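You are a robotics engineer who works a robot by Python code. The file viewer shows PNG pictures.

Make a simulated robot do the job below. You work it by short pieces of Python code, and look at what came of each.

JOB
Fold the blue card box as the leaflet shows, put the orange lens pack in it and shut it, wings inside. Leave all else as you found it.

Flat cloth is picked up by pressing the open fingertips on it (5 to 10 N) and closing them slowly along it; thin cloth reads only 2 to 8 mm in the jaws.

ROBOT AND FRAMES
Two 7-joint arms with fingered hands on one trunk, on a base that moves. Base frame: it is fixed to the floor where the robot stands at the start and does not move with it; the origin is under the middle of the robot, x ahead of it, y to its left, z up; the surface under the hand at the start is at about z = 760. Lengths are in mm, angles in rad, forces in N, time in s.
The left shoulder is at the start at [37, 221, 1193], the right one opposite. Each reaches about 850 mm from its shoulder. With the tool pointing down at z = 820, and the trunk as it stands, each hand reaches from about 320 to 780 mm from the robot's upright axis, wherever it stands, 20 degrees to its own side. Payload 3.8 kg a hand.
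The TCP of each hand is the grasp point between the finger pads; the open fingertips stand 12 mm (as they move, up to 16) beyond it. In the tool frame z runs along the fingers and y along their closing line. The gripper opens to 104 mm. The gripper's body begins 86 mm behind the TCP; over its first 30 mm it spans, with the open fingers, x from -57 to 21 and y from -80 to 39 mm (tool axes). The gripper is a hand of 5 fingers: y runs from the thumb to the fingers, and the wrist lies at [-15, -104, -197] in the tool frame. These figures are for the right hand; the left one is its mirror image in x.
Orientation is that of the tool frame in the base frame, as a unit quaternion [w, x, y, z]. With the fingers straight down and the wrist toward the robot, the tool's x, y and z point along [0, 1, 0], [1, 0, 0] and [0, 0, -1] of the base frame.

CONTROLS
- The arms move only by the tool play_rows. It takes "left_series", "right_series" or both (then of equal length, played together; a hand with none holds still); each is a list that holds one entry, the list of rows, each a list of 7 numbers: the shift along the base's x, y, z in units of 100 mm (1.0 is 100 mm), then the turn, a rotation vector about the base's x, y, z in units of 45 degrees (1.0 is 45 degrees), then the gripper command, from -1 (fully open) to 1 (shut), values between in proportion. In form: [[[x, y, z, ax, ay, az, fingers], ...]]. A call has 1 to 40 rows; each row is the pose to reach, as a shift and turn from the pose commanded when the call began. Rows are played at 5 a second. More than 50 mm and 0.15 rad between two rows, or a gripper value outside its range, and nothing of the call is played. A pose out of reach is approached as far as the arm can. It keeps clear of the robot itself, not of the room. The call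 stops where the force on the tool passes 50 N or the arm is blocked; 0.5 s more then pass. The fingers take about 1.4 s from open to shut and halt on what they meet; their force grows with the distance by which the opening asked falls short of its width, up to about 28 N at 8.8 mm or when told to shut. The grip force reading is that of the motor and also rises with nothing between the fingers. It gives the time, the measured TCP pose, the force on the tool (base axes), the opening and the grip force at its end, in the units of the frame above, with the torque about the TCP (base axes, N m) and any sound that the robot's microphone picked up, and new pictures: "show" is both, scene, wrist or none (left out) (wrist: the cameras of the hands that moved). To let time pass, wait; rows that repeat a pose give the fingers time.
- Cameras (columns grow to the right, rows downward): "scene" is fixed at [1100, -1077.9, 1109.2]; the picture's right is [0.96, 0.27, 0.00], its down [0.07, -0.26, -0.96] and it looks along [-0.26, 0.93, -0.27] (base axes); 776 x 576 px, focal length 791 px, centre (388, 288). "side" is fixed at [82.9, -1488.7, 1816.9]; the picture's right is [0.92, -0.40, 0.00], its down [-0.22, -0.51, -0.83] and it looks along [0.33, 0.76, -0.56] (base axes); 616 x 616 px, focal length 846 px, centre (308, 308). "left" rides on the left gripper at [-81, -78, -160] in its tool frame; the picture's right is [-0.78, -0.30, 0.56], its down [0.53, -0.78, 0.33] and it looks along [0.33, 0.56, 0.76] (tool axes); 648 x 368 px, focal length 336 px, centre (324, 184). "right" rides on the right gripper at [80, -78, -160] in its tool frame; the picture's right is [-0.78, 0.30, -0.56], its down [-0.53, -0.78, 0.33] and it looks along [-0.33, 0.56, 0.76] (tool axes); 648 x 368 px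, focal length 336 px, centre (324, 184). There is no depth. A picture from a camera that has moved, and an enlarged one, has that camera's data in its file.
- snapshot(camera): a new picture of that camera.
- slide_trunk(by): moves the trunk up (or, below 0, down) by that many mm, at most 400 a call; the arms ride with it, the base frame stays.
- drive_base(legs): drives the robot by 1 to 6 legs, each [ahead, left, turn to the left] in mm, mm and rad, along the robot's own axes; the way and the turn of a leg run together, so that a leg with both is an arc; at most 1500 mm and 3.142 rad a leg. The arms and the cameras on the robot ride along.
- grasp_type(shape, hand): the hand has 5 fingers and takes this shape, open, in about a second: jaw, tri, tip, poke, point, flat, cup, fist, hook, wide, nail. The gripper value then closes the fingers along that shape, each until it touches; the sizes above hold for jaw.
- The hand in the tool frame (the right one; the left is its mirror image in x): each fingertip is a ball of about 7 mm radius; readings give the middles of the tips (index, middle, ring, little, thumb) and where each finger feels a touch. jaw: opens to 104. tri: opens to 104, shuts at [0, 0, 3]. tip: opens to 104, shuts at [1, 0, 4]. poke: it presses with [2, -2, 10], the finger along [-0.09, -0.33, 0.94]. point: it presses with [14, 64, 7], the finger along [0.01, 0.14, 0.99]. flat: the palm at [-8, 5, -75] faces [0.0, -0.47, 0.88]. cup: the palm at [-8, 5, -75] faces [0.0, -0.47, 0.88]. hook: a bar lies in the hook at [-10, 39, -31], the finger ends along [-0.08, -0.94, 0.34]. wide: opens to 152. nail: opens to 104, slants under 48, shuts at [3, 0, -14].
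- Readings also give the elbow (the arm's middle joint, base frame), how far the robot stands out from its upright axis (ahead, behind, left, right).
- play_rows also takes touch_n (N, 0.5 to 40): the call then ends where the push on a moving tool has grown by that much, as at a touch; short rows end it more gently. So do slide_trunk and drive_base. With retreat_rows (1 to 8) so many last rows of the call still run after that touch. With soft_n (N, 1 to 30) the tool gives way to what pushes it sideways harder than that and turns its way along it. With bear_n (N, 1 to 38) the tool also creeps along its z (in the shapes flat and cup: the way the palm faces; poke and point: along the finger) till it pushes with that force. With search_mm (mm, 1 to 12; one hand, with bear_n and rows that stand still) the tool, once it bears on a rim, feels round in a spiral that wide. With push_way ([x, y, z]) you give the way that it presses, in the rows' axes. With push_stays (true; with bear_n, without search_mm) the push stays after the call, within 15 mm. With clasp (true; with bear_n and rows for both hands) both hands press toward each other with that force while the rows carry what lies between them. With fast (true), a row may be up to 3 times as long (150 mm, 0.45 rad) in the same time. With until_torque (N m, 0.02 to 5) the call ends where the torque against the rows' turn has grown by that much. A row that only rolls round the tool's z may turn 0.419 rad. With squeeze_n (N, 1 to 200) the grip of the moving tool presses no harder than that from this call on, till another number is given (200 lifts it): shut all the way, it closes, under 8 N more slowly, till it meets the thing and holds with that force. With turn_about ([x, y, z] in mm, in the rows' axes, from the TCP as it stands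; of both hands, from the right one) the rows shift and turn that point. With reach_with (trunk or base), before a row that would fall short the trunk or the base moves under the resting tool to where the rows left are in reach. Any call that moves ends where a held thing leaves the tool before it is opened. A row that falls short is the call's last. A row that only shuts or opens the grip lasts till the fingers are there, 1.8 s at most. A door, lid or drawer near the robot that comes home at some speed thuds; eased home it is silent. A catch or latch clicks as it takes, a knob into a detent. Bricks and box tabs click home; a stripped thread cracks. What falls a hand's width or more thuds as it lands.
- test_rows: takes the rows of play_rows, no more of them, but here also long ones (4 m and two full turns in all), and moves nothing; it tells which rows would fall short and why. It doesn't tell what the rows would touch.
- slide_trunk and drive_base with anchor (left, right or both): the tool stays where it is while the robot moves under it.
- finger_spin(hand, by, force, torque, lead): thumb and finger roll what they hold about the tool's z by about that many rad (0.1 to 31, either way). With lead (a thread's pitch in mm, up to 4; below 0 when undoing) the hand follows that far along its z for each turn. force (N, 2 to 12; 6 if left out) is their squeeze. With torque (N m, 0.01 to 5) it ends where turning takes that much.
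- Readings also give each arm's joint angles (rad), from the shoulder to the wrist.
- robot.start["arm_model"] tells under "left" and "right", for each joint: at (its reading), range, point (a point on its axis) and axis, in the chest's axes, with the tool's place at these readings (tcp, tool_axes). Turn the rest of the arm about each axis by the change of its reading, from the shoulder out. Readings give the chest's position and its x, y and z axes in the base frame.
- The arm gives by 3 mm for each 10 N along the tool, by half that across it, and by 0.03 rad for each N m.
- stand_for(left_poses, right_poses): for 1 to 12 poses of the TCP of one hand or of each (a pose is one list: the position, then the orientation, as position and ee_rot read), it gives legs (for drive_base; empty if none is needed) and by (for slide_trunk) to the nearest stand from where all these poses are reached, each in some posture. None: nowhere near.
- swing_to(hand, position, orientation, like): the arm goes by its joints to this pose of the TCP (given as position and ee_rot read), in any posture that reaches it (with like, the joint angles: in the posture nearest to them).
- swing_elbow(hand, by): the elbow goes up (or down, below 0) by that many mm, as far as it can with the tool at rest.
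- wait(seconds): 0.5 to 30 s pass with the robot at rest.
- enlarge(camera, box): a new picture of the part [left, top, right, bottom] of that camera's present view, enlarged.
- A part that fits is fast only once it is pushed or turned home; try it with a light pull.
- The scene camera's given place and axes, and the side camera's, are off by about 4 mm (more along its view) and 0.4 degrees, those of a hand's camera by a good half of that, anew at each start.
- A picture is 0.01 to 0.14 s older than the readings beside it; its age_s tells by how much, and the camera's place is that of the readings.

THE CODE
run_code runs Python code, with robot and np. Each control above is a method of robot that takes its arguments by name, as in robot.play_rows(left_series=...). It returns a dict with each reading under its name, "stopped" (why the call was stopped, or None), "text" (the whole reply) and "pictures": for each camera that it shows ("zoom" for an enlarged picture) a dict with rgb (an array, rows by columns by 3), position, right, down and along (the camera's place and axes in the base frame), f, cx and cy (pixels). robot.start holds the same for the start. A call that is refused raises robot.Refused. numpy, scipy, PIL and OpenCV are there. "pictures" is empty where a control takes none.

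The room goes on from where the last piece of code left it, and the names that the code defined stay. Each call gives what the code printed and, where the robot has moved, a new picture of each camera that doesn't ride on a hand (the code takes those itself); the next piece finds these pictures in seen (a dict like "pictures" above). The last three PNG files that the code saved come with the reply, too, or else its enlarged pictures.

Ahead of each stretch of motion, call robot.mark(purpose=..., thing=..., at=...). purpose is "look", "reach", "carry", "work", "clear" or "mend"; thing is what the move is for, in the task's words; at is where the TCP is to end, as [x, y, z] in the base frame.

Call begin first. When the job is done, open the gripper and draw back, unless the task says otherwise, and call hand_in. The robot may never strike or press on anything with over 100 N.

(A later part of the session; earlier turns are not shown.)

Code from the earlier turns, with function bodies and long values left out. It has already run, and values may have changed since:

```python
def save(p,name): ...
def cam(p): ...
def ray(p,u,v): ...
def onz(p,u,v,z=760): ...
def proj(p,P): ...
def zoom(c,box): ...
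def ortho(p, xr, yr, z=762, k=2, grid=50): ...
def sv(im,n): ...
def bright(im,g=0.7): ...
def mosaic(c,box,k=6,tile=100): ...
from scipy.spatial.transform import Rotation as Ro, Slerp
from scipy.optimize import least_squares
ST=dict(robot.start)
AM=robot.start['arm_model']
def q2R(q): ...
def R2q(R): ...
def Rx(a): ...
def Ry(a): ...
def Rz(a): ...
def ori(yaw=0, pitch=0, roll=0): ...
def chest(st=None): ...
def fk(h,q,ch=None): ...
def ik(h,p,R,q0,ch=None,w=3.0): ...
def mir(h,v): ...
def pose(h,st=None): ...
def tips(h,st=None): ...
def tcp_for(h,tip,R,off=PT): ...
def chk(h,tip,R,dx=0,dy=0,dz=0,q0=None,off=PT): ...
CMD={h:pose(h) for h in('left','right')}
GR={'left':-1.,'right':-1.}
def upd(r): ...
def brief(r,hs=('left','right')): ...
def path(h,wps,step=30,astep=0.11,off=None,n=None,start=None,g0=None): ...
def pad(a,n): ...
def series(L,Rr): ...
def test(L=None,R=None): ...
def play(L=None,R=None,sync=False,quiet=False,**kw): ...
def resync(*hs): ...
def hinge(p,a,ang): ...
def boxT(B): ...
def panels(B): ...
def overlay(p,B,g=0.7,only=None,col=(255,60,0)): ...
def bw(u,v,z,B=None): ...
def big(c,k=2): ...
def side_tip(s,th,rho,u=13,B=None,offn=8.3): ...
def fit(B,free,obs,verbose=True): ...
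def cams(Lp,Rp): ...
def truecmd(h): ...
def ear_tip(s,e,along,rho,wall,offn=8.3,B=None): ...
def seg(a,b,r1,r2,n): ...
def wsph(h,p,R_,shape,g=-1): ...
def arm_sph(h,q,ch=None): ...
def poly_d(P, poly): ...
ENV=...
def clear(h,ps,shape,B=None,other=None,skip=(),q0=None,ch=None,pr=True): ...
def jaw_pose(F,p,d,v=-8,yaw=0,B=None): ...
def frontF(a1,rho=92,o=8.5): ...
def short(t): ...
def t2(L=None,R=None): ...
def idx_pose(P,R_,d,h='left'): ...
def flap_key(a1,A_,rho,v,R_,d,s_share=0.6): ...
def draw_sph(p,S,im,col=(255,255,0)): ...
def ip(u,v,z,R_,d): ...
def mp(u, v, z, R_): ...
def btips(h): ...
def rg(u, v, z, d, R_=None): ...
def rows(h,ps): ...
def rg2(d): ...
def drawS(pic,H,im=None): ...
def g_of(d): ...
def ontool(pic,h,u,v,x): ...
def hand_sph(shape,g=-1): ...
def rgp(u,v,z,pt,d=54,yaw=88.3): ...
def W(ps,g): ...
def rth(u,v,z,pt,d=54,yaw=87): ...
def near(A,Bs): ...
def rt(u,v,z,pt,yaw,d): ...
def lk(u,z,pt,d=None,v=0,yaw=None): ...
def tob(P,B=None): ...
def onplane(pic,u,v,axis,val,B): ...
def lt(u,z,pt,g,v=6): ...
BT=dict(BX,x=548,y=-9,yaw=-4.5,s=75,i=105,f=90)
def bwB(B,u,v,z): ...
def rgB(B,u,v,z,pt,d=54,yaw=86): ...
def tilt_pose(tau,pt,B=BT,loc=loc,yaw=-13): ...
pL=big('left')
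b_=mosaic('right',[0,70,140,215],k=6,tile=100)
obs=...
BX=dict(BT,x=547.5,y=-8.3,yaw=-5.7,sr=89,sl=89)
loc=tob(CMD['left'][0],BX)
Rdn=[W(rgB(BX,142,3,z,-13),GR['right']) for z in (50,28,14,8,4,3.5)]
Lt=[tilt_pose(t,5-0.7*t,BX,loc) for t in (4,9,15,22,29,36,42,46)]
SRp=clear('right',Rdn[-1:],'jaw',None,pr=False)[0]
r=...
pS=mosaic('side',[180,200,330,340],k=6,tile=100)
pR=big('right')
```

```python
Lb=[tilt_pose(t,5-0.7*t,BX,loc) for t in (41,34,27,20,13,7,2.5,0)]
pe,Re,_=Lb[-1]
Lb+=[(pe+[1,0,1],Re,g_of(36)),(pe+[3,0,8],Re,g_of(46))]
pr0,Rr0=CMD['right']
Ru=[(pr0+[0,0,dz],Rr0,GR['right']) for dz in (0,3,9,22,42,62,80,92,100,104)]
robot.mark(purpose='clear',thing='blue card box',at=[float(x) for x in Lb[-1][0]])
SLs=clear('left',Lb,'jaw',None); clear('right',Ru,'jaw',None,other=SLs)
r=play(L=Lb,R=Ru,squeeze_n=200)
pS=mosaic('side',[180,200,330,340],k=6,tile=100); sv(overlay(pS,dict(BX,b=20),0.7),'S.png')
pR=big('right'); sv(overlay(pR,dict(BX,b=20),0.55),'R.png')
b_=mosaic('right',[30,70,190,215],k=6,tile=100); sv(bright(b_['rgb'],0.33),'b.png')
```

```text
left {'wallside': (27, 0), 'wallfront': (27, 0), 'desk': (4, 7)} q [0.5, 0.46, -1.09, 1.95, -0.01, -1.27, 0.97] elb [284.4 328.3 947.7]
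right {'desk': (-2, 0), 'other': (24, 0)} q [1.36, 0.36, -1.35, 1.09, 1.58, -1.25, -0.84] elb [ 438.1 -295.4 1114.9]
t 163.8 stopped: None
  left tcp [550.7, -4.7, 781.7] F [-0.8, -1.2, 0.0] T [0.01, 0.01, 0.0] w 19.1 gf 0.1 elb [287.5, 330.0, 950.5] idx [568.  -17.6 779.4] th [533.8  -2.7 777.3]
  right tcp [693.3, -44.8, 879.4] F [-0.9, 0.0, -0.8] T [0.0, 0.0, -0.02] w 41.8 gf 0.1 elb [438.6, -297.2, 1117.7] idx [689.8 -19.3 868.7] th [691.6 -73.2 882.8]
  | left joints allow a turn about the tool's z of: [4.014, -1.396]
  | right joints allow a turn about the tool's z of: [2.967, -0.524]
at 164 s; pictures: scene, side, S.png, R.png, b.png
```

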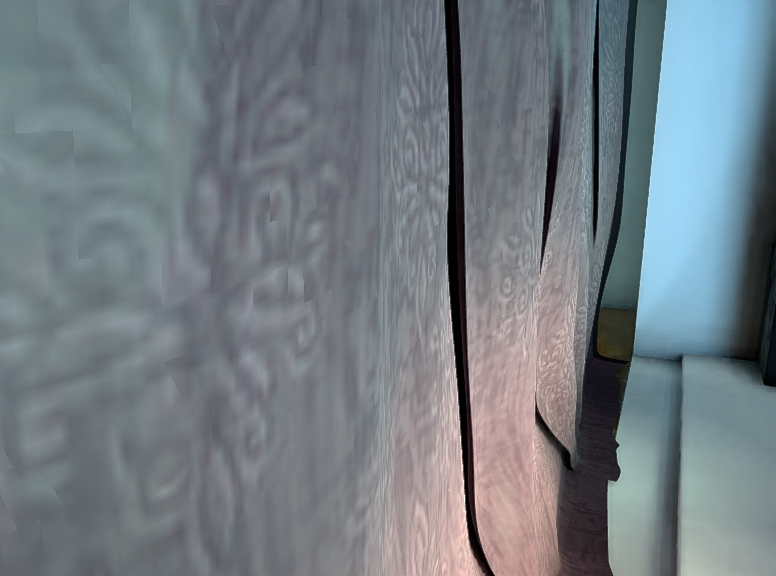

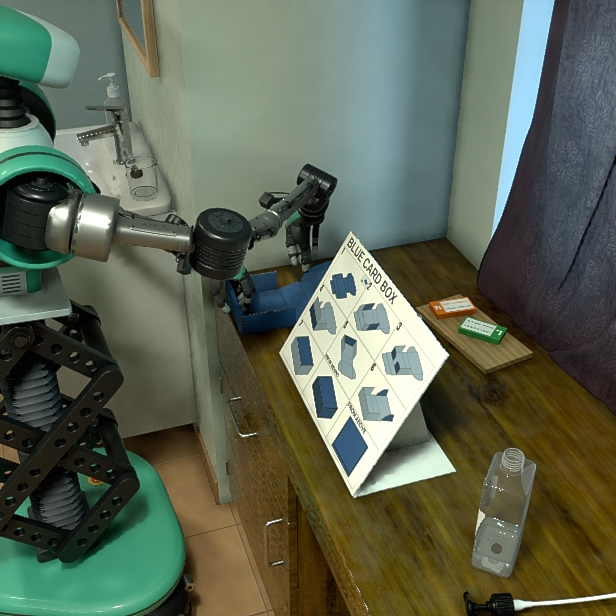

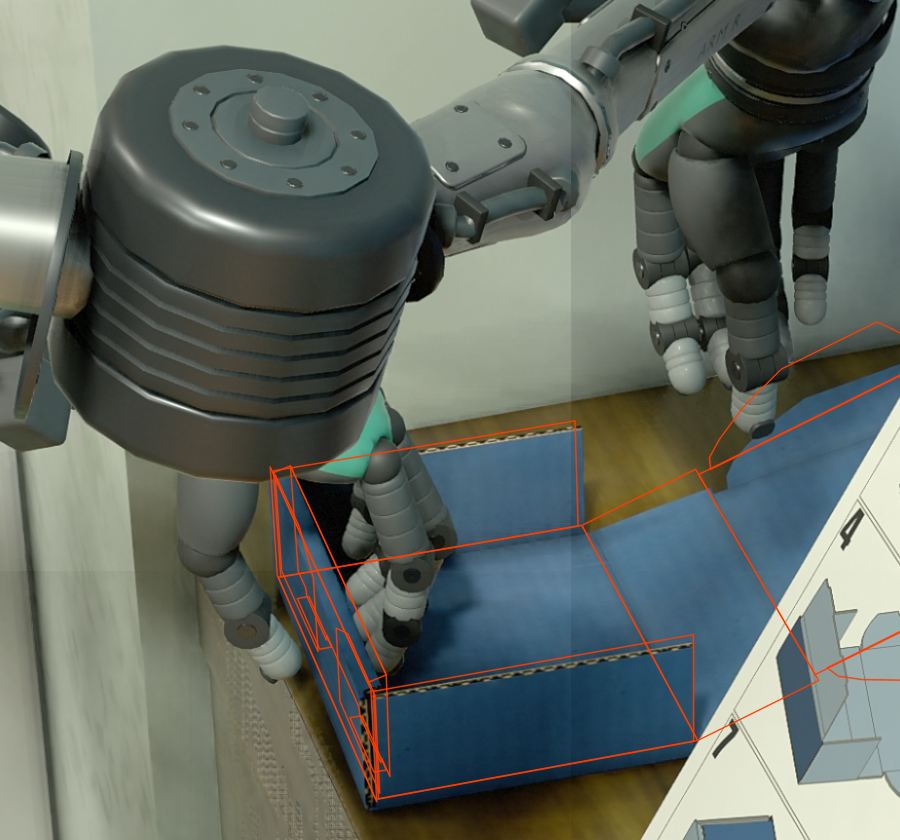

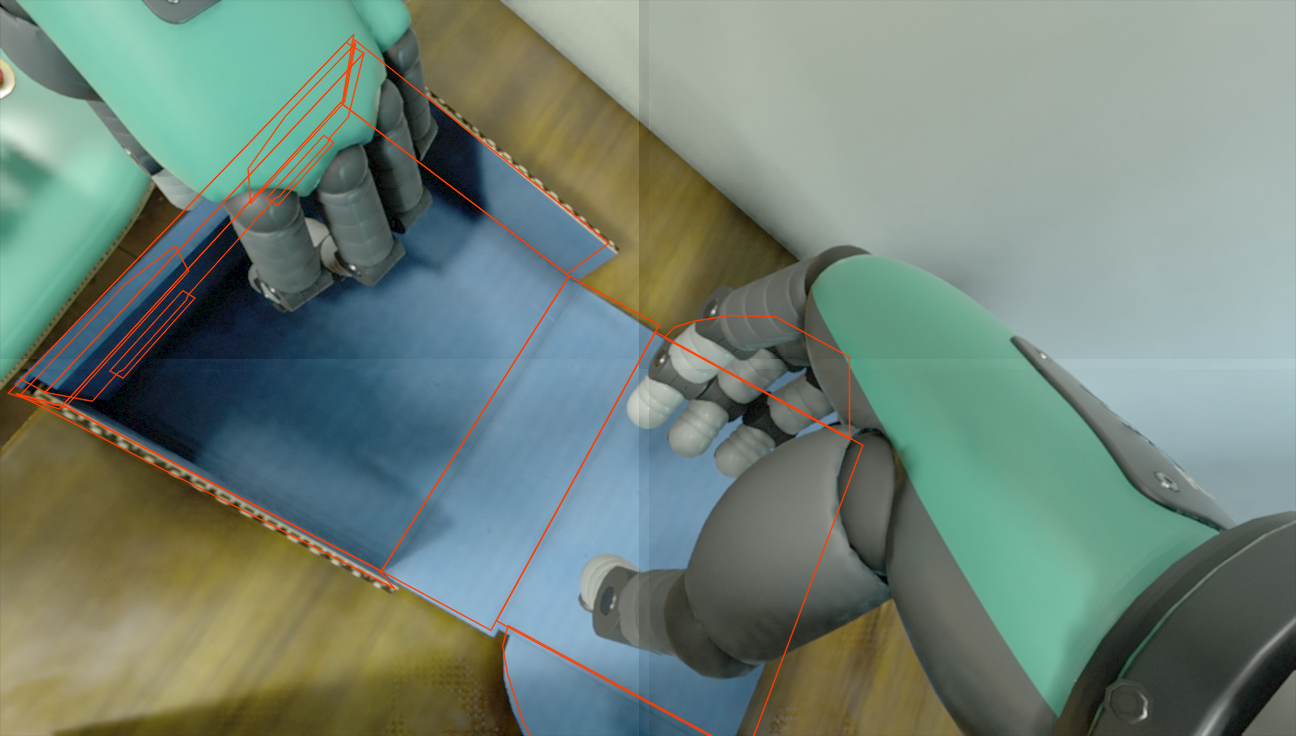

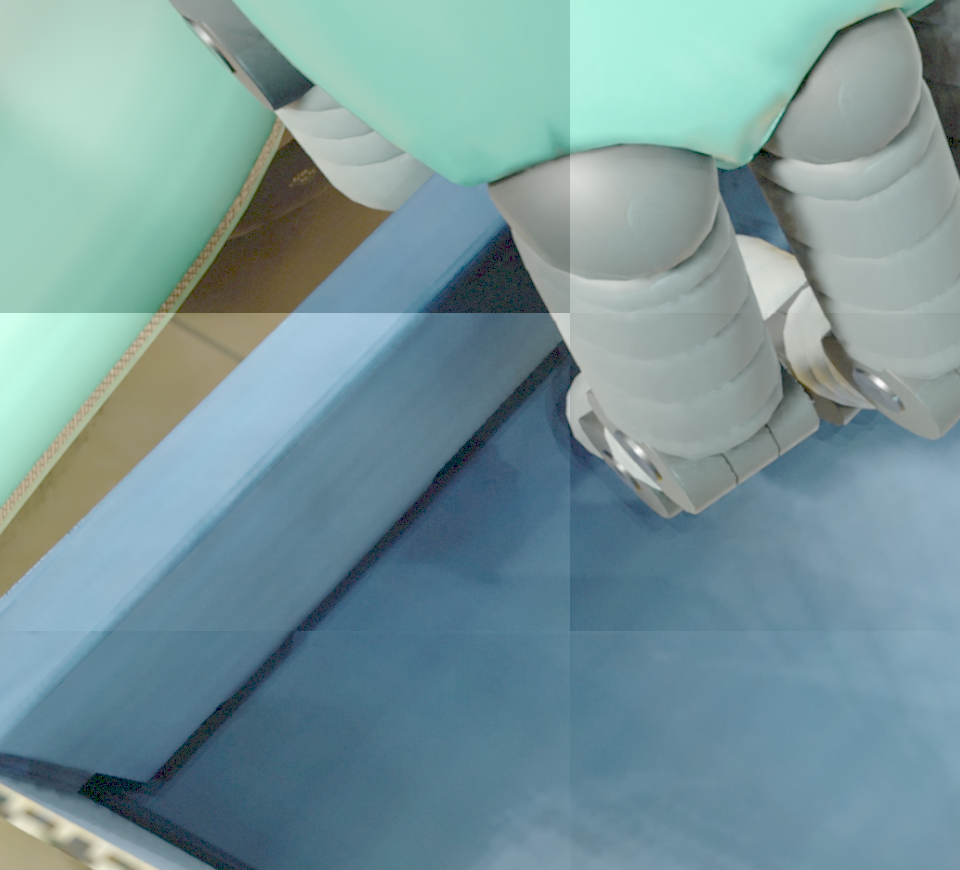

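```python
obs=[(pR,'sl',2,618,250),(pR,'sr',2,396,590),(pR,'base',1,576,283),(pR,'b',2,497,636),(pR,'sr',3,33,390),(pS,'base',3,371,808),(pS,'sr',3,372,693),(pS,'sl',2,581,428),(pS,'sr',2,690,645),(pS,'wl',4,808,397),(pS,'base',1,586,528)]
BX=fit(dict(BX,b=12),['x','y','yaw','b'],obs)
P_=mosaic('side',[405,280,545,385],k=6,tile=100); sv(P_['rgb'],'p.png')
print(ST['text'][-420:])
print({k:np.round(v).tolist() for k,v in ENV.items()})
```

```text
{'x': 549.9, 'y': -7.2, 'yaw': -6.9, 'b': 12.1} res [-1.4, 0.0, -0.7, 0.6, -1.1, -0.4, -3.3, -0.6, -2.9, 0.2, 1.9, -4.1, 0.7, -1.6, 1.5, -3.0, 2.0, -3.5, -1.9, 0.2, 2.2, -1.3]
8]
right_elbow: [438.6, -297.2, 1117.7]
left joints allow a turn about the tool's z of: [4.014, -1.396]
right joints allow a turn about the tool's z of: [2.967, -0.524]
trunk travel left (down, up): [-269.0, 187.0]
robot x, y, heading: [128.5, 3.5, 0.007]
stands out: [630.0, 346.0, 398.0, 372.0]
chest position: [125.4, 0.2, 1196.7]
chest axes: [[0.9955, 0.0039, -0.0943], [-0.0039, 1.0, 0.0], [0.0943, 0.0004, 0.9955]]
{'leaflet': [[586, -181, 762], [737, -192, 1023], [702, -613, 1023], [554, -601, 762]], 'wallside': [[526, 164, 300], [1200, 110, 300], [1200, 110, 1600], [526, 164, 1600]], 'wallfront': [[526, 164, 300], [575, 760, 300], [575, 760, 1600], [526, 164, 1600]], 'desk': [[549, 162, 760], [1150, 114, 760], [1100, -900, 760], [465, -900, 760]]}
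at 164 s; pictures: p.png
```

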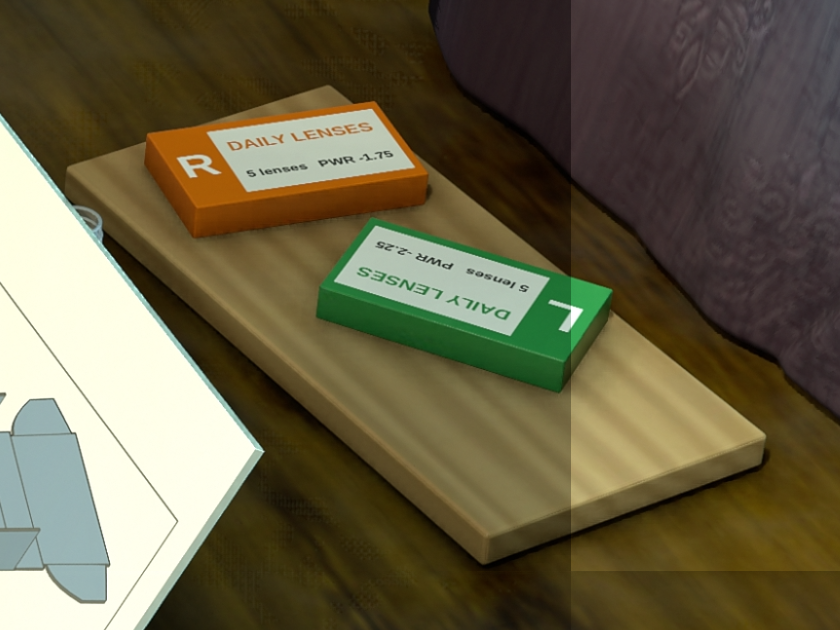

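```python
def hgt(pic,top,bot,zb):
    B=onz(pic,*bot,zb); zs=np.arange(zb,zb+40,0.1); e=[np.linalg.norm(proj(pic,np.r_[B[:2],z])-top) for z in zs]; return zs[int(np.argmin(e))]
zb=hgt(P_,(486,538),(484,564),760.5); print('board top',zb)
zt=hgt(P_,(196,206),(194,237),zb); zt2=hgt(P_,(427,174),(424,204),zb); print('pack top',zt,zt2)
C=np.array([onz(P_,*c,zt) for c in [(196,206),(427,174),(375,101),(147,133)]]); print(C.round(1),C.mean(0),[np.linalg.norm(C[i]-C[(i+1)%4]).round(1) for i in range(4)],np.degrees(np.arctan2(*(C[1]-C[0]+C[2]-C[3])[1::-1])))
G=np.array([onz(P_,*c,zt) for c in [(320,287),(561,361),(612,289),(372,218)]]); print('green',G.round(0))
Bd=np.array([onz(P_,*c,zb) for c in [(486,538),(765,434),(330,86),(68,167)]]); print('board',Bd.round(0))
print('curtain',[onz(P_,*c,760.5).round(0) for c in [(432,40),(470,100),(600,210),(780,365)]])
PK=C.mean(0)
print(AM['right']['range'])
pts=fk('right',np.array(ST['right_joint angles']))[2]; print(pts.round(0), np.linalg.norm(pts[3]-pts[1]),np.linalg.norm(pts[5]-pts[3]))
```

```text
board top 771.4000000000025
pack top 785.0000000000056 784.6000000000055
[[ 940.1 -216.6  785. ]
 [1027.7 -232.2  785. ]
 [1036.6 -183.2  785. ]
 [ 948.1 -168.2  785. ]] [ 988.1 -200.   785. ] [np.float64(89.0), np.float64(49.7), np.float64(89.8), np.float64(49.0)] -9.84458149919788
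green [[ 954. -278.  785.]
 [1007. -349.  785.]
 [1048. -320.  785.]
 [ 994. -248.  785.]]
board [[ 939. -408.  771.]
 [1059. -397.  771.]
 [1039. -150.  771.]
 [ 921. -159.  771.]]
curtain [array([1103., -124.,  760.]), array([1093., -166.,  760.]), array([1096., -248.,  760.]), array([1098., -354.,  760.])]
[[-1.15192, 2.96706], [-0.40143, 2.56563], [-2.56563, 2.56563], [0.03491, 2.51327], [-2.86234, 2.86234], [-2.00713, 2.00713], [-3.00197, 3.00197]]
[[ 166. -152. 1193.]
 [ 166. -221. 1193.]
 [ 244. -252. 1169.]
 [ 439. -296. 1116.]
 [ 536. -248. 1104.]
 [ 703. -101. 1095.]
 [ 705.  -79. 1045.]] 293.38707775688243 329.32217070384513
at 164 s; pictures: none, as the robot has not moved
```

```python
Q=mosaic('side',[0,380,330,616],k=3,tile=200); sv(bright(Q['rgb'],0.7),'q.png')
pL=big('left'); sv(bright(pL['rgb'],0.7),'L.png')
print(robot.start['text'][:1500] if 'text' in robot.start else '')
```

```text
time: 0.0
left_position: [401.6, 153.1, 981.5]
left_ee_rot: [-0.001, 0.707, 0.707, -0.001]
left_force: [-0.3, 0.2, 0.3]
left_torque: [-0.02, 0.04, 0.02]
left_gripper_width: 103.7
left_grip_force: 0.2
left_shape: jaw
left_fingertips: [[-6.4, 58.1, 3.4], [10.9, 58.9, 4.3], [27.9, 59.5, -0.1], [42.9, 57.3, -18.3], [0.5, -58.7, 1.3]]
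left_joint angles: [0.309, 0.197, -0.253, 2.456, 0.073, -1.988, 0.344]
left_elbow: [124.9, 273.4, 918.0]
right_position: [504.3, -251.0, 917.6]
right_ee_rot: [0.0, 0.708, 0.707, 0.0]
right_force: [-0.2, 0.8, 0.3]
right_torque: [-0.02, 0.02, 0.04]
right_gripper_width: 103.7
right_grip_force: 0.1
right_shape: jaw
right_fingertips: [[5.9, 58.4, 3.7], [-11.4, 59.0, 3.9], [-28.0, 59.0, -0.2], [-43.4, 57.1, -19.2], [0.8, -59.4, 1.1]]
right_joint angles: [0.339, 0.424, -0.077, 2.049, 0.356, -1.587, 0.255]
right_elbow: [131.1, -341.1, 939.5]
trunk travel left (down, up): [-268.0, 188.0]
robot x, y, heading: [5.4, -5.1, -0.004]
stands out: [581.0, 316.0, 331.0, 407.0]
chest position: [-2.5, 1.0, 1196.8]
chest axes: [[0.9956, 0.0, -0.0942], [0.0, 1.0, 0.0], [0.0942, 0.0, 0.9956]]
at 164 s; pictures: q.png, L.png
```

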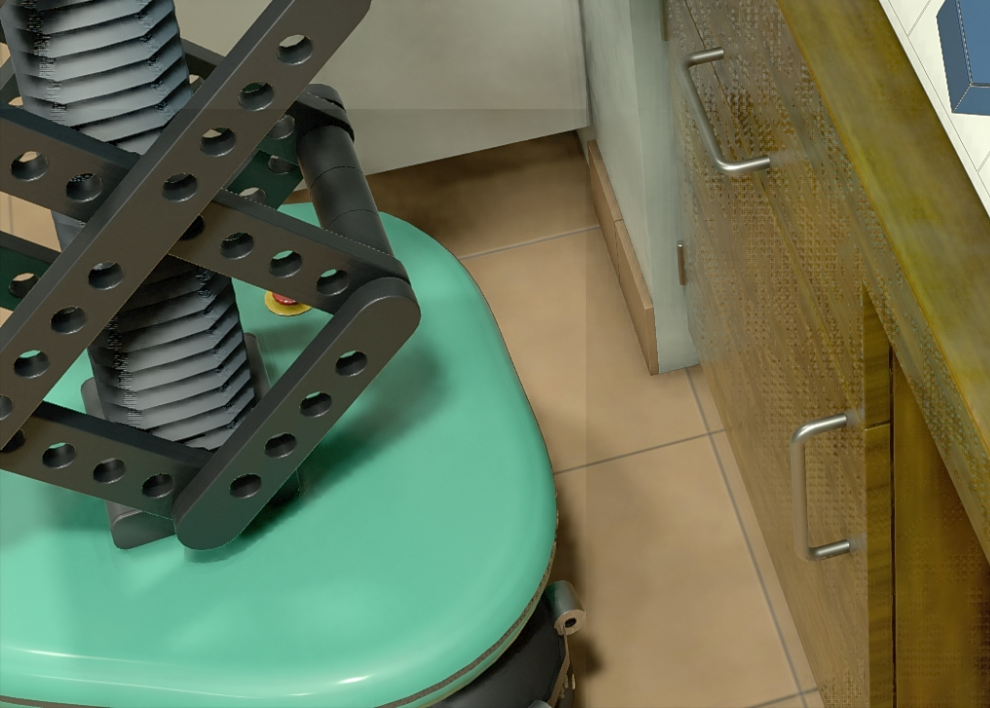

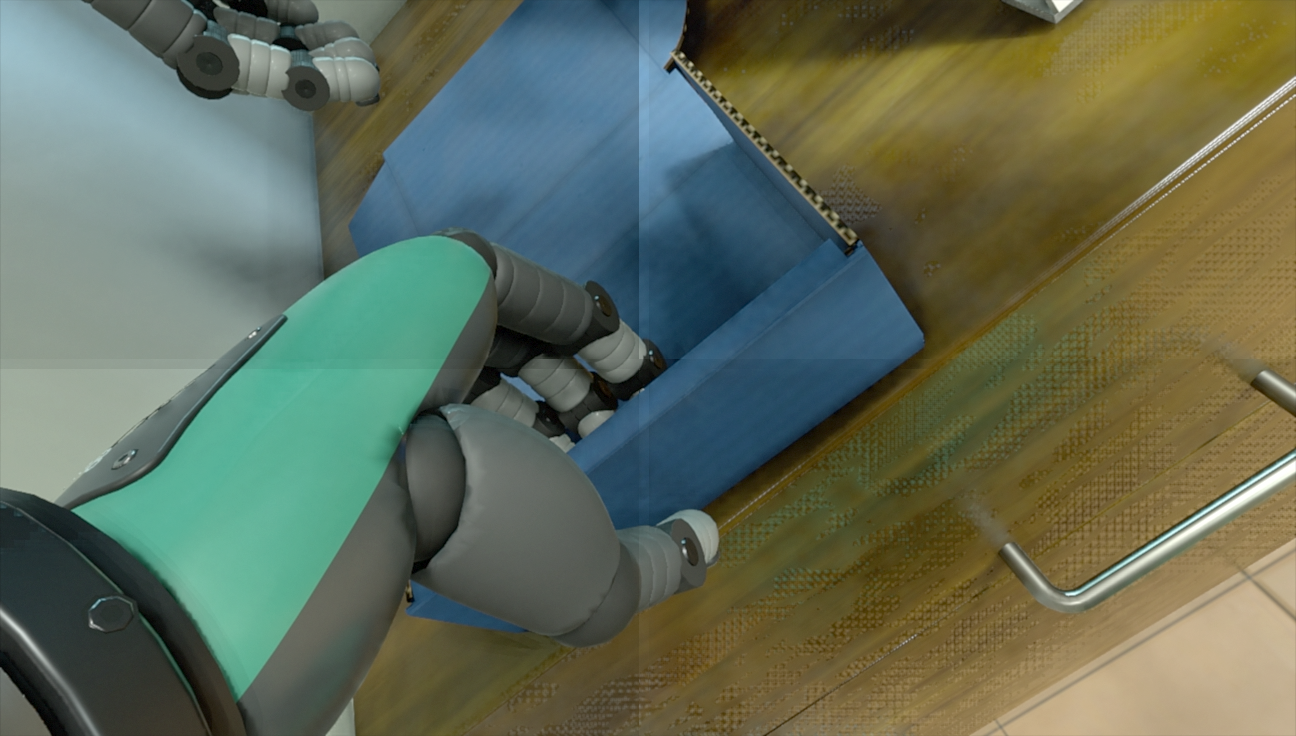

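```python
rim=[(300,203),(385,213),(425,232),(460,260),(500,340),(540,430),(557,510),(550,570),(520,630),(480,678),(440,707)]
for z in (150,200,250): print(z,[(onz(Q,*c,z)[:2]-[128.5,3.5]).round(0).tolist() for c in rim])
print('floor line',[onz(Q,*c,0)[:2].round(0).tolist() for c in [(655,373),(700,367),(760,530),(820,700),(575,132)]])
print('wheel',[onz(Q,572,625,z).round(0) for z in (30,60,100)])
def onx(pic,u,v,x): o,d=ray(pic,u,v); return (o+d*(x-o[0])/d[0]).round(0)
print('handle',[onx(Q,*c,525) for c in [(848,420),(848,547)]],[onx(Q,*c,490) for c in [(795,440),(805,552)]],[onx(Q,*c,530) for c in [(722,52),(768,162)]])
print('scissor',[ (lambda o,d:(o+d*(y-o[1])/d[1]).round(0))(*ray(Q,418,305)) for y in (-90,-130)])
```

```text
150 [[117.0, 364.0], [188.0, 318.0], [216.0, 279.0], [236.0, 230.0], [243.0, 119.0], [247.0, 4.0], [235.0, -84.0], [212.0, -141.0], [174.0, -187.0], [134.0, -218.0], [99.0, -231.0]]
200 [[113.0, 308.0], [181.0, 264.0], [208.0, 226.0], [228.0, 178.0], [235.0, 70.0], [238.0, -41.0], [227.0, -127.0], [205.0, -181.0], [168.0, -226.0], [128.0, -256.0], [94.0, -269.0]]
250 [[108.0, 252.0], [174.0, 210.0], [200.0, 172.0], [220.0, 127.0], [226.0, 22.0], [229.0, -86.0], [218.0, -169.0], [197.0, -222.0], [161.0, -266.0], [123.0, -294.0], [90.0, -307.0]]
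floor line [[522.0, 167.0], [564.0, 157.0], [549.0, -48.0], [533.0, -234.0], [552.0, 526.0]]
wheel [array([ 360., -102.,   30.]), array([ 356., -126.,   60.]), array([ 349., -157.,  100.])]
handle [array([ 525., -335.,  446.]), array([ 525., -329.,  303.])] [array([ 490., -321.,  426.]), array([ 490., -332.,  319.])] [array([530., -76., 581.]), array([ 530., -172.,  550.])]
scissor [array([276., -90., 431.]), array([ 271., -130.,  470.])]
at 164 s; pictures: none, as the robot has not moved
```

```python
def ony(pic,u,v,y): o,d=ray(pic,u,v); return (o+d*(y-o[1])/d[1]).round(0)
print('bottle mouth',[ony(P_,84,214,y) for y in (-250,-280,-310)])
cp0,cR0=chest(); b0=np.array([128.5,3.5,0]); 
def chest_at(x,y,h,dz=0):
    Rh=Ro.from_euler('z',h-0.007).as_matrix(); return (np.array([x,y,dz])+Rh@(cp0-b0),Rh@cR0)
BOT=np.array([(860,-280,z,28) for z in (790,820,850,880)]+[(838,-365,z,28) for z in (790,820,850,880)],float)
LEAF2=np.array([[737,-192,1023],[780,-195,762],[745,-615,762],[702,-613,1023]],float)
qR=np.array(ST['right_joint angles'])
def swivel(h,p,R_,ch,q0,q3s):
    out=[];lo,hi=np.array(AM[h]['range']).T
    for q3 in q3s:
        def f(x):
            q=np.r_[x[:2],q3,x[2:]]; P,Rq,_,_=fk(h,q,ch); return np.r_[P-p,200*Ro.from_matrix(Ro.from_matrix(Rq).as_matrix()@R_.T).as_rotvec()]
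        s=least_squares(f,np.delete(np.clip(q0,lo+.01,hi-.01),2),bounds=(np.delete(lo,2),np.delete(hi,2)))
        q=np.r_[s.x[:2],q3,s.x[2:]]; q0=q; out.append((q,np.linalg.norm(s.fun)))
    return out
for (x,y,hd,dz),(yaw,pt,rl) in [((228,45,0.35,0),(-10,0,0)),((228,45,0.35,0),(-10,0,-8)),((228,60,0.42,0),(-10,0,-8)),((228,45,0.35,-60),(-10,0,-8))]:
    ch=chest_at(x,y,hd,dz); R_=ori(yaw,pt,rl); p=np.array([988,-197,783.]); print(x,y,hd,dz,yaw,pt,rl)
    for q,e in swivel('right',p,R_,ch,np.array([1.3,0.3,-1.2,0.7,1.2,-1.3,-0.3]),(-0.6,-1.2,-1.6,-2.0,-2.3,-2.55)):
        S=np.r_[wsph('right',p,R_,'jaw',-1),arm_sph('right',q,ch)]
        print('  ',q.round(2),'e',round(e,1),'elb',fk('right',q,ch)[2][3].round(0),'leaf',round(min((poly_d(S[:,:3],v)-S[:,3]).min() for v in (ENV['leaflet'],LEAF2))),'bot',near(S,BOT)[0])
```

```text
bottle mouth [array([ 872., -250.,  821.]), array([ 853., -280.,  845.]), array([ 834., -310.,  869.])]
228 45 0.35 0 -10 0 0
   [ 0.8  0.7 -0.6  0.9  0.6 -0.9  0.6] e 0.0 elb [ 565. -259. 1039.] leaf -34 bot 41
   [ 1.1  0.8 -1.2  0.9  0.9 -0.8  0.8] e 0.0 elb [ 581. -277. 1083.] leaf -26 bot 41
   [ 1.3  0.9 -1.6  0.9  1.  -0.7  0.9] e 0.0 elb [ 592. -277. 1111.] leaf -12 bot 41
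   [ 1.5  0.8 -2.   0.9  1.2 -0.6  1. ] e 0.0 elb [ 603. -268. 1138.] leaf 2 bot 41
   [ 1.6  0.8 -2.3  0.9  1.4 -0.5  1. ] e 0.0 elb [ 612. -255. 1157.] leaf 13 bot 41
   [ 1.7  0.7 -2.5  0.9  1.6 -0.4  1.1] e 0.0 elb [ 619. -239. 1172.] leaf 20 bot 41
228 45 0.35 0 -10 0 -8
   [ 0.9  0.6 -0.6  0.9  0.4 -1.   0.6] e 0.0 elb [ 571. -240. 1037.] leaf -32 bot 59
   [ 1.1  0.8 -1.2  0.9  0.7 -0.9  0.8] e 0.0 elb [ 588. -260. 1080.] leaf -27 bot 59
   [ 1.3  0.8 -1.6  0.9  0.9 -0.8  0.9] e 0.0 elb [ 599. -260. 1109.] leaf -12 bot 59
   [ 1.5  0.8 -2.   0.9  1.1 -0.7  1. ] e 0.0 elb [ 609. -251. 1136.] leaf 2 bot 59
   [ 1.6  0.7 -2.3  0.9  1.3 -0.6  1.1] e 0.0 elb [ 617. -237. 1155.] leaf 13 bot 59
   [ 1.7  0.6 -2.5  0.9  1.5 -0.5  1.1] e 0.0 elb [ 623. -221. 1169.] leaf 20 bot 59
228 60 0.42 0 -10 0 -8
   [ 0.8  0.8 -0.6  1.   0.5 -1.   0.7] e 0.0 elb [ 574. -248. 1042.] leaf -32 bot 59
   [ 1.1  0.9 -1.2  1.   0.8 -0.8  0.8] e 0.0 elb [ 592. -264. 1089.] leaf -23 bot 59
   [ 1.3  1.  -1.6  1.   0.9 -0.8  1. ] e 0.0 elb [ 603. -262. 1117.] leaf -8 bot 59
   [ 1.5  0.9 -2.   1.   1.1 -0.7  1.1] e 0.0 elb [ 614. -253. 1143.] leaf 7 bot 59
   [ 1.6  0.9 -2.3  1.   1.2 -0.6  1.1] e 0.0 elb [ 623. -239. 1163.] leaf 17 bot 59
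   [ 1.7  0.8 -2.5  1.   1.4 -0.5  1.2] e 0.0 elb [ 630. -223. 1178.] leaf 26 bot 59
228 45 0.35 -60 -10 0 -8
   [ 0.9  0.7 -0.6  1.   0.4 -1.1  0.6] e 0.0 elb [ 572. -261.  992.] leaf -24 bot 59
   [ 1.2  0.9 -1.2  1.   0.8 -1.   0.8] e 0.0 elb [ 586. -284. 1044.] leaf -34 bot 59
   [ 1.4  0.9 -1.6  1.   0.9 -0.9  0.9] e 0.0 elb [ 595. -284. 1077.] leaf -26 bot 59
   [ 1.6  0.9 -2.   1.   1.1 -0.8  1. ] e 0.0 elb [ 604. -276. 1109.] leaf -11 bot 59
   [ 1.8  0.8 -2.3  1.   1.3 -0.7  1.1] e 0.0 elb [ 611. -262. 1132.] leaf 1 bot 59
   [ 1.9  0.7 -2.5  1.   1.4 -0.6  1.1] e 0.0 elb [ 617. -245. 1151.] leaf 11 bot 59
at 164 s; pictures: none, as the robot has not moved
```

```python
for (x,y,hd,dz),(yaw,pt,rl) in [((200,130,0.6,0),(-18,0,-8)),((205,160,0.6,0),(-18,0,-8)),((205,160,0.6,0),(-10,0,-8)),((205,160,0.6,0),(-10,0,0)),((210,180,0.65,0),(-12,0,-8)),((215,190,0.6,-50),(-12,0,-8)),((215,200,0.5,-80),(-12,0,-8))]:
    ch=chest_at(x,y,hd,dz); R_=ori(yaw,pt,rl); p=np.array([988,-197,783.]); print(x,y,hd,dz,yaw,pt,rl,'sh',fk('right',qR,ch)[2][1].round(0),end=': ')
    res=swivel('right',p,R_,ch,np.array([1.0,0.8,-0.2,0.5,0.4,-0.9,0.6]),(-0.1,-0.6,-1.2,-1.8))
    for q,e in res:
        S=np.r_[wsph('right',p,R_,'jaw',-1),arm_sph('right',q,ch)]
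        print('(q4 %.2f e %.0f leaf %d)'%(q[3],e,min((poly_d(S[:,:3],v)-S[:,3]).min() for v in (ENV['leaflet'],LEAF2))),end=' ')
    print(res[2][0].round(2))
Q2=mosaic('side',[30,40,230,300],k=3,tile=200); sv(Q2['rgb'],'q.png')
```

```text
200 130 0.6 0 -18 0 -8 sh [ 356.  -35. 1193.]: (q4 0.86 e 0 leaf -2) (q4 0.86 e 0 leaf -11) (q4 0.86 e 0 leaf -3) (q4 0.86 e 0 leaf 10) [ 0.9  1.2 -1.2  0.9  0.9 -0.7  0.9]
205 160 0.6 0 -18 0 -8 sh [ 361.   -5. 1193.]: (q4 0.83 e 0 leaf 5) (q4 0.83 e 0 leaf -1) (q4 0.83 e 0 leaf 5) (q4 0.83 e 0 leaf 16) [ 0.9  1.2 -1.2  0.8  1.  -0.7  0.8]
205 160 0.6 0 -10 0 -8 sh [ 361.   -5. 1193.]: (q4 0.84 e 0 leaf -5) (q4 0.84 e 0 leaf -10) (q4 0.84 e 0 leaf -1) (q4 0.84 e 0 leaf 10) [ 0.9  1.2 -1.2  0.8  1.1 -0.6  0.6]
205 160 0.6 0 -10 0 0 sh [ 361.   -5. 1193.]: (q4 0.81 e 0 leaf -20) (q4 0.81 e 0 leaf -18) (q4 0.81 e 0 leaf -7) (q4 0.81 e 0 leaf 3) [ 0.8  1.3 -1.2  0.8  1.4 -0.5  0.4]
210 180 0.65 0 -12 0 -8 sh [ 374.   23. 1193.]: (q4 0.88 e 0 leaf -1) (q4 0.88 e 0 leaf 0) (q4 0.88 e 0 leaf 9) (q4 0.88 e 0 leaf 19) [ 0.8  1.4 -1.2  0.9  1.2 -0.6  0.7]
215 190 0.6 -50 -12 0 -8 sh [ 371.   25. 1143.]: (q4 0.99 e 0 leaf -9) (q4 0.99 e 0 leaf -11) (q4 0.99 e 0 leaf -6) (q4 0.99 e 0 leaf 0) [ 0.9  1.4 -1.2  1.   1.2 -0.7  0.6]
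215 200 0.5 -80 -12 0 -8 sh [ 354.   20. 1113.]: (q4 0.94 e 0 leaf 1) (q4 0.94 e 0 leaf -9) (q4 0.94 e 0 leaf -10) (q4 0.94 e 0 leaf -6) [ 1.1  1.3 -1.2  0.9  1.1 -0.8  0.5]
at 164 s; pictures: q.png
```

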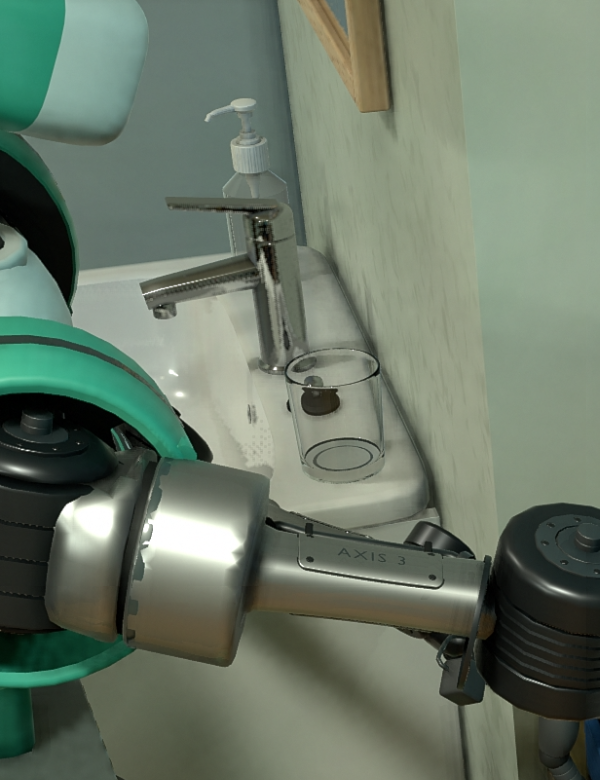

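```python
def leafd(S): return min((poly_d(S[:,:3],v)-S[:,3]).min() for v in (ENV['leaflet'],LEAF2))
def walld(S): return min((poly_d(S[:,:3],ENV[k])-S[:,3]).min() for k in ('wallside','wallfront'))
p=np.array([988,-197,783.])
for (x,y,hd,dz),(yaw,pt,rl) in [((190,160,0.6,0),(-20,0,-15)),((205,160,0.6,0),(-22,0,-20)),((185,160,0.6,0),(-22,0,-20)),((180,170,0.6,0),(-18,0,-12))]:
    ch=chest_at(x,y,hd,dz); R_=ori(yaw,pt,rl); print('R',x,y,hd,dz,yaw,pt,rl,end=': ')
    for q,e in swivel('right',p,R_,ch,np.array([1.0,0.8,-0.2,0.5,0.4,-0.9,0.6]),(-0.1,-0.6,-1.2,-1.8)):
        S=np.r_[wsph('right',p,R_,'jaw',-1),arm_sph('right',q,ch)]; print('(q4 %.2f e %.0f leaf %d)'%(q[3],e,leafd(S)),end=' ')
    print()
qL=np.array(ST['left_joint angles']); print(qL,AM['left']['range'])
for (x,y,hd,dz),(yaw,pt,rl) in [((200,-120,-0.55,0),(-10,0,0)),((200,-170,-0.5,0),(-10,0,0)),((215,-200,-0.35,0),(-10,0,0)),((215,-200,-0.3,-60),(-10,0,0)),((230,-150,-0.3,-80),(-10,0,0)),((235,-200,-0.1,-150),(-10,0,0))]:
    ch=chest_at(x,y,hd,dz); R_=ori(yaw,pt,rl); print('L',x,y,hd,dz,'sh',fk('left',qL,ch)[2][1].round(0),end=': ')
    for q,e in swivel('left',p,R_,ch,np.array([1.0,0.3,-0.2,0.5,0.,-0.9,0.0]),(-0.1,-0.6,-1.2,-1.8)):
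        S=np.r_[wsph('left',p,R_,'jaw',-1),arm_sph('left',q,ch)]; print('(q4 %.2f e %.0f leaf %d wall %d bot %d)'%(q[3],e,leafd(S),walld(S),near(S,BOT)[0]),end=' ')
    print()
```

```text
R 190 160 0.6 0 -20 0 -15: (q4 0.62 e 0 leaf 41) (q4 0.62 e 0 leaf 33) (q4 0.62 e 0 leaf 33) (q4 0.62 e 0 leaf 40) 
R 205 160 0.6 0 -22 0 -20: (q4 0.72 e 0 leaf 48) (q4 0.72 e 0 leaf 38) (q4 0.72 e 0 leaf 38) (q4 0.72 e 0 leaf 48) 
R 185 160 0.6 0 -22 0 -20: (q4 0.40 e 0 leaf 68) (q4 0.40 e 0 leaf 64) (q4 0.40 e 0 leaf 62) (q4 0.40 e 0 leaf 65) 
R 180 170 0.6 0 -18 0 -12: (q4 0.46 e 0 leaf 43) (q4 0.46 e 0 leaf 37) (q4 0.46 e 0 leaf 37) (q4 0.46 e 0 leaf 41) 
[ 0.5  0.5 -1.1  2.  -0.  -1.3  1. ] [[-1.15192, 2.96706], [-0.40143, 2.56563], [-2.56563, 2.56563], [0.03491, 2.51327], [-2.86234, 2.86234], [-2.00713, 2.00713], [-3.00197, 3.00197]]
L 200 -120 -0.55 0 sh [ 346.   46. 1193.]: (q4 0.40 e 0 leaf 49 wall 123 bot 25) (q4 0.40 e 0 leaf 55 wall 118 bot 25) (q4 0.40 e 0 leaf 59 wall 113 bot 25) (q4 0.40 e 0 leaf 60 wall 113 bot 25) 
L 200 -170 -0.5 0 sh [ 337.    3. 1193.]: (q4 0.53 e 0 leaf 42 wall 155 bot 25) (q4 0.53 e 0 leaf 51 wall 133 bot 25) (q4 0.53 e 0 leaf 58 wall 120 bot 25) (q4 0.53 e 0 leaf 59 wall 122 bot 25) 
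L 215 -200 -0.35 0 sh [ 325.   -8. 1193.]: (q4 0.30 e 0 leaf 36 wall 171 bot 25) (q4 0.30 e 0 leaf 39 wall 167 bot 25) (q4 0.29 e 0 leaf 42 wall 162 bot 25) (q4 0.30 e 0 leaf 42 wall 162 bot 25) 
L 215 -200 -0.3 -60 sh [ 315.   -3. 1133.]: (q4 0.52 e 0 leaf 36 wall 167 bot 25) (q4 0.52 e 0 leaf 45 wall 144 bot 25) (q4 0.52 e 0 leaf 52 wall 127 bot 25) (q4 0.52 e 0 leaf 54 wall 127 bot 25) 
L 230 -150 -0.3 -80 sh [ 330.   47. 1113.]: (q4 0.58 e 0 leaf 45 wall 129 bot 25) (q4 0.58 e 0 leaf 57 wall 112 bot 25) (q4 0.58 e 0 leaf 66 wall 93 bot 25) (q4 0.58 e 0 leaf 68 wall 92 bot 25) 
L 235 -200 -0.1 -150 sh [ 294.   13. 1043.]: (q4 0.19 e 0 leaf 35 wall 163 bot 25) (q4 0.19 e 0 leaf 35 wall 164 bot 25) (q4 0.19 e 0 leaf 35 wall 163 bot 25) (q4 0.19 e 0 leaf 35 wall 163 bot 25)
at 164 s; pictures: none, as the robot has not moved
```

```python
print(truecmd('left'),truecmd('right'))
pl0,Rl0=CMD['left']
Lp=path('left',[(pl0+[2,0,50],ori(-14,4,0),g_of(46)),(pl0+[-35,15,68],ori(-22,3,0),g_of(40)),([430,75,835],ori(-45,0,0),g_of(30))],step=26)
Rp=path('right',[([735,-55,900],ori(12,0,0),-1.0)],astep=0.135)
print(len(Lp),len(Rp))
SLs=clear('left',pad(Lp,len(Rp)),'jaw',BX); clear('right',Rp,'jaw',BX,other=SLs); t2(Lp,Rp)
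# along the drive
th=0.593; a_l=np.array([103.7,139.3]); qL_=ik('left',Lp[-1][0],Lp[-1][1],qL)[0]; SLr=SLs[-1]
qR_=qR
for p_ in Rp: qR_=ik('right',p_[0],p_[1],qR_)[0]
for s in np.linspace(0,1,6):
    t=th*s; d=np.array([[np.sin(t),np.cos(t)-1],[1-np.cos(t),np.sin(t)]])@a_l/th; xy=b0[:2]+d; ch=chest_at(*xy,0.007+t)
    Rh=Ro.from_euler('z',t).as_matrix(); S=np.c_[(SLr[:,:3]-b0)@Rh.T+np.r_[xy,0],SLr[:,3]]
    qR_,e=ik('right',Rp[-1][0],Rp[-1][1],qR_,ch); SR=np.r_[wsph('right',*Rp[-1][:2],'jaw',-1),arm_sph('right',qR_,ch)]
    print(xy.round(0),'L wall',round(walld(S)),'ymax',(S[:,1]+S[:,3]).max().round(),'R leaf',round(leafd(SR)),'L-R',near(S,SR)[0],qR_.round(2),round(e))
```

```text
[ 1.5 -0.7 -0.6] [-0.3  0.2 -0.1]
8 10
left {'b_sl': (31, 0), 'b_el': (18, 0), 'b_er': (20, 0), 'b_f': (11, 0), 'b_s': (10, 0), 'b_i': (10, 0)} q [0.47, 1.05, -1.05, 2.46, 0.49, -1.03, 0.53] elb [ 238.3  462.5 1043. ]
right {} q [1.32, 0.52, -1.38, 1.49, 0.81, -1.1, 0.85] elb [ 420.2 -340.  1108.4]
every row is in reach
[128.   4.] L wall 77 ymax 524.0 R leaf 79 L-R 197 [ 1.3  0.5 -1.4  1.5  0.8 -1.1  0.8] 0
[148.  33.] L wall 24 ymax 563.0 R leaf 79 L-R 225 [ 1.3  0.8 -1.4  1.7  0.8 -1.1  0.9] 0
[163.  64.] L wall 25 ymax 598.0 R leaf 79 L-R 260 [ 1.2  1.1 -1.3  1.9  0.8 -1.1  1. ] 0
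[175.  96.] L wall 40 ymax 627.0 R leaf 79 L-R 298 [ 1.2  1.4 -1.4  2.1  0.8 -1.   1. ] 0
[182. 130.] L wall 63 ymax 651.0 R leaf 79 L-R 298 [ 1.2  1.8 -1.4  2.2  0.8 -0.8  1.1] 0
[186. 165.] L wall 93 ymax 669.0 R leaf 79 L-R 298 [ 1.1  2.1 -1.5  2.2  0.9 -0.6  1. ] 0
at 164 s; pictures: scene, side
```

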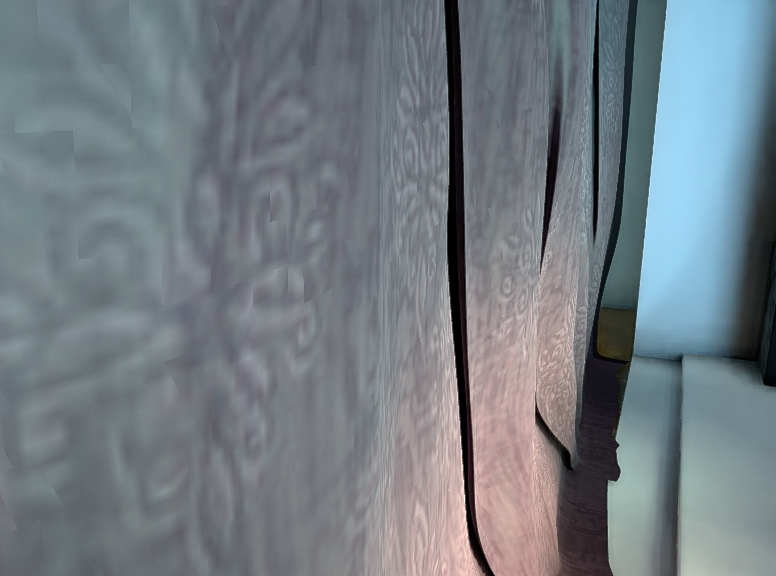

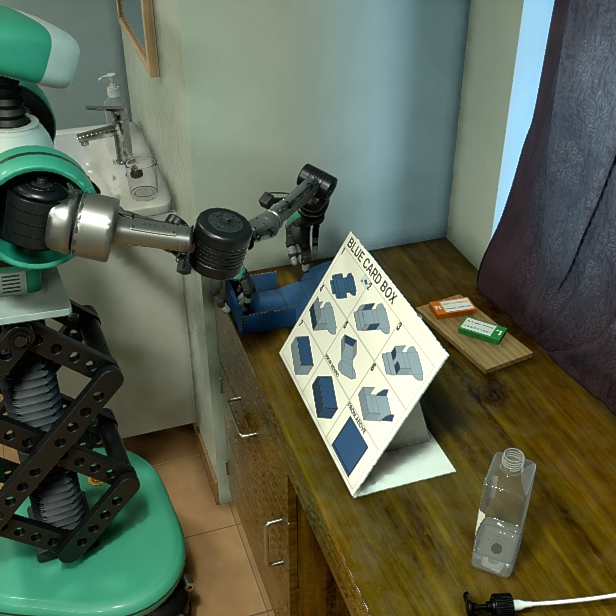

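```python
print('sink corner',onx(Q2,425,510,552),'glass',[onx(Q2,335,462,x) for x in (470,500)])
Lp=path('left',[(pl0+[2,0,50],ori(-14,4,0),g_of(46)),(pl0+[-45,18,66],ori(-22,3,0),g_of(40)),([455,55,825],ori(-38,0,0),g_of(34)),([415,85,780],ori(-45,0,0),g_of(30))],step=28)
n=max(len(Lp),len(Rp))
SLs=clear('left',pad(Lp,n),'jaw',BX); clear('right',pad(Rp,n),'jaw',BX,other=SLs)
t=robot.test_rows(**series(Lp,Rp))['text']; print(t[:150])
if t.startswith('every row'):
    robot.mark(purpose='reach',thing='orange lens pack',at=[735,-55,900])
    r=play(L=Lp,R=Rp); print(r['text'][-260:])
    pR=big('right'); sv(bright(pR['rgb'],0.8),'R.png')
```

```text
sink corner [552. 505. 775.] glass [array([470., 467., 855.]), array([500., 618., 781.])]
left {'b_sl': (32, 0), 'b_el': (19, 0), 'b_er': (21, 0), 'b_f': (11, 0), 'b_s': (10, 0), 'b_i': (10, 0)} q [0.38, 1.07, -1.13, 2.37, 0.34, -0.88, 0.56] elb [ 220.7  465.1 1039.6]
right {} q [1.32, 0.52, -1.38, 1.49, 0.81, -1.1, 0.85] elb [ 420.2 -340.  1108.4]
every row is in reach
left fingertips at the last pose, as now bent (base frame): [[424.0, 64.0, 777.0], [435.0, 79.0, 777.0], [447.0, 91.0, 781.0], [
t 166.4 stopped: None
  left tcp [414.1, 87.6, 779.9] F [-0.7, 0.1, -0.3] T [0.03, -0.01, -0.01] w 15.9 gf 0.1 elb [222.2, 465.8, 1045.6] idx [420.   73.  776.2] th [402.1  99.  776.8]
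  right tcp [736.0, -55.0, 900.0] F [0.3, -0.1, 0.5] T [-0.05, 0.03, -0.03] w 97.7 gf 0.0 elb [420.5, -338.1, 1111.2] idx [791.4 -36.6 896.6] th [677.  -67.8 898. ]
  | left joints allow a turn about the tool's z of: [4.538, -1.92]
  | right joints allow a turn about the tool's z of: [1.745, -1.571]
 -1.571]
trunk travel left (down, up): [-269.0, 187.0]
robot x, y, heading: [128.5, 3.5, 0.007]
stands out: [685.0, 346.0, 534.0, 413.0]
chest position: [125.0, 1.2, 1197.5]
chest axes: [[0.9956, 0.0039, -0.0932], [-0.0039, 1.0, 0.0], [0.0932, 0.0004, 0.9957]]
at 167 s; pictures: scene, side, R.png
```

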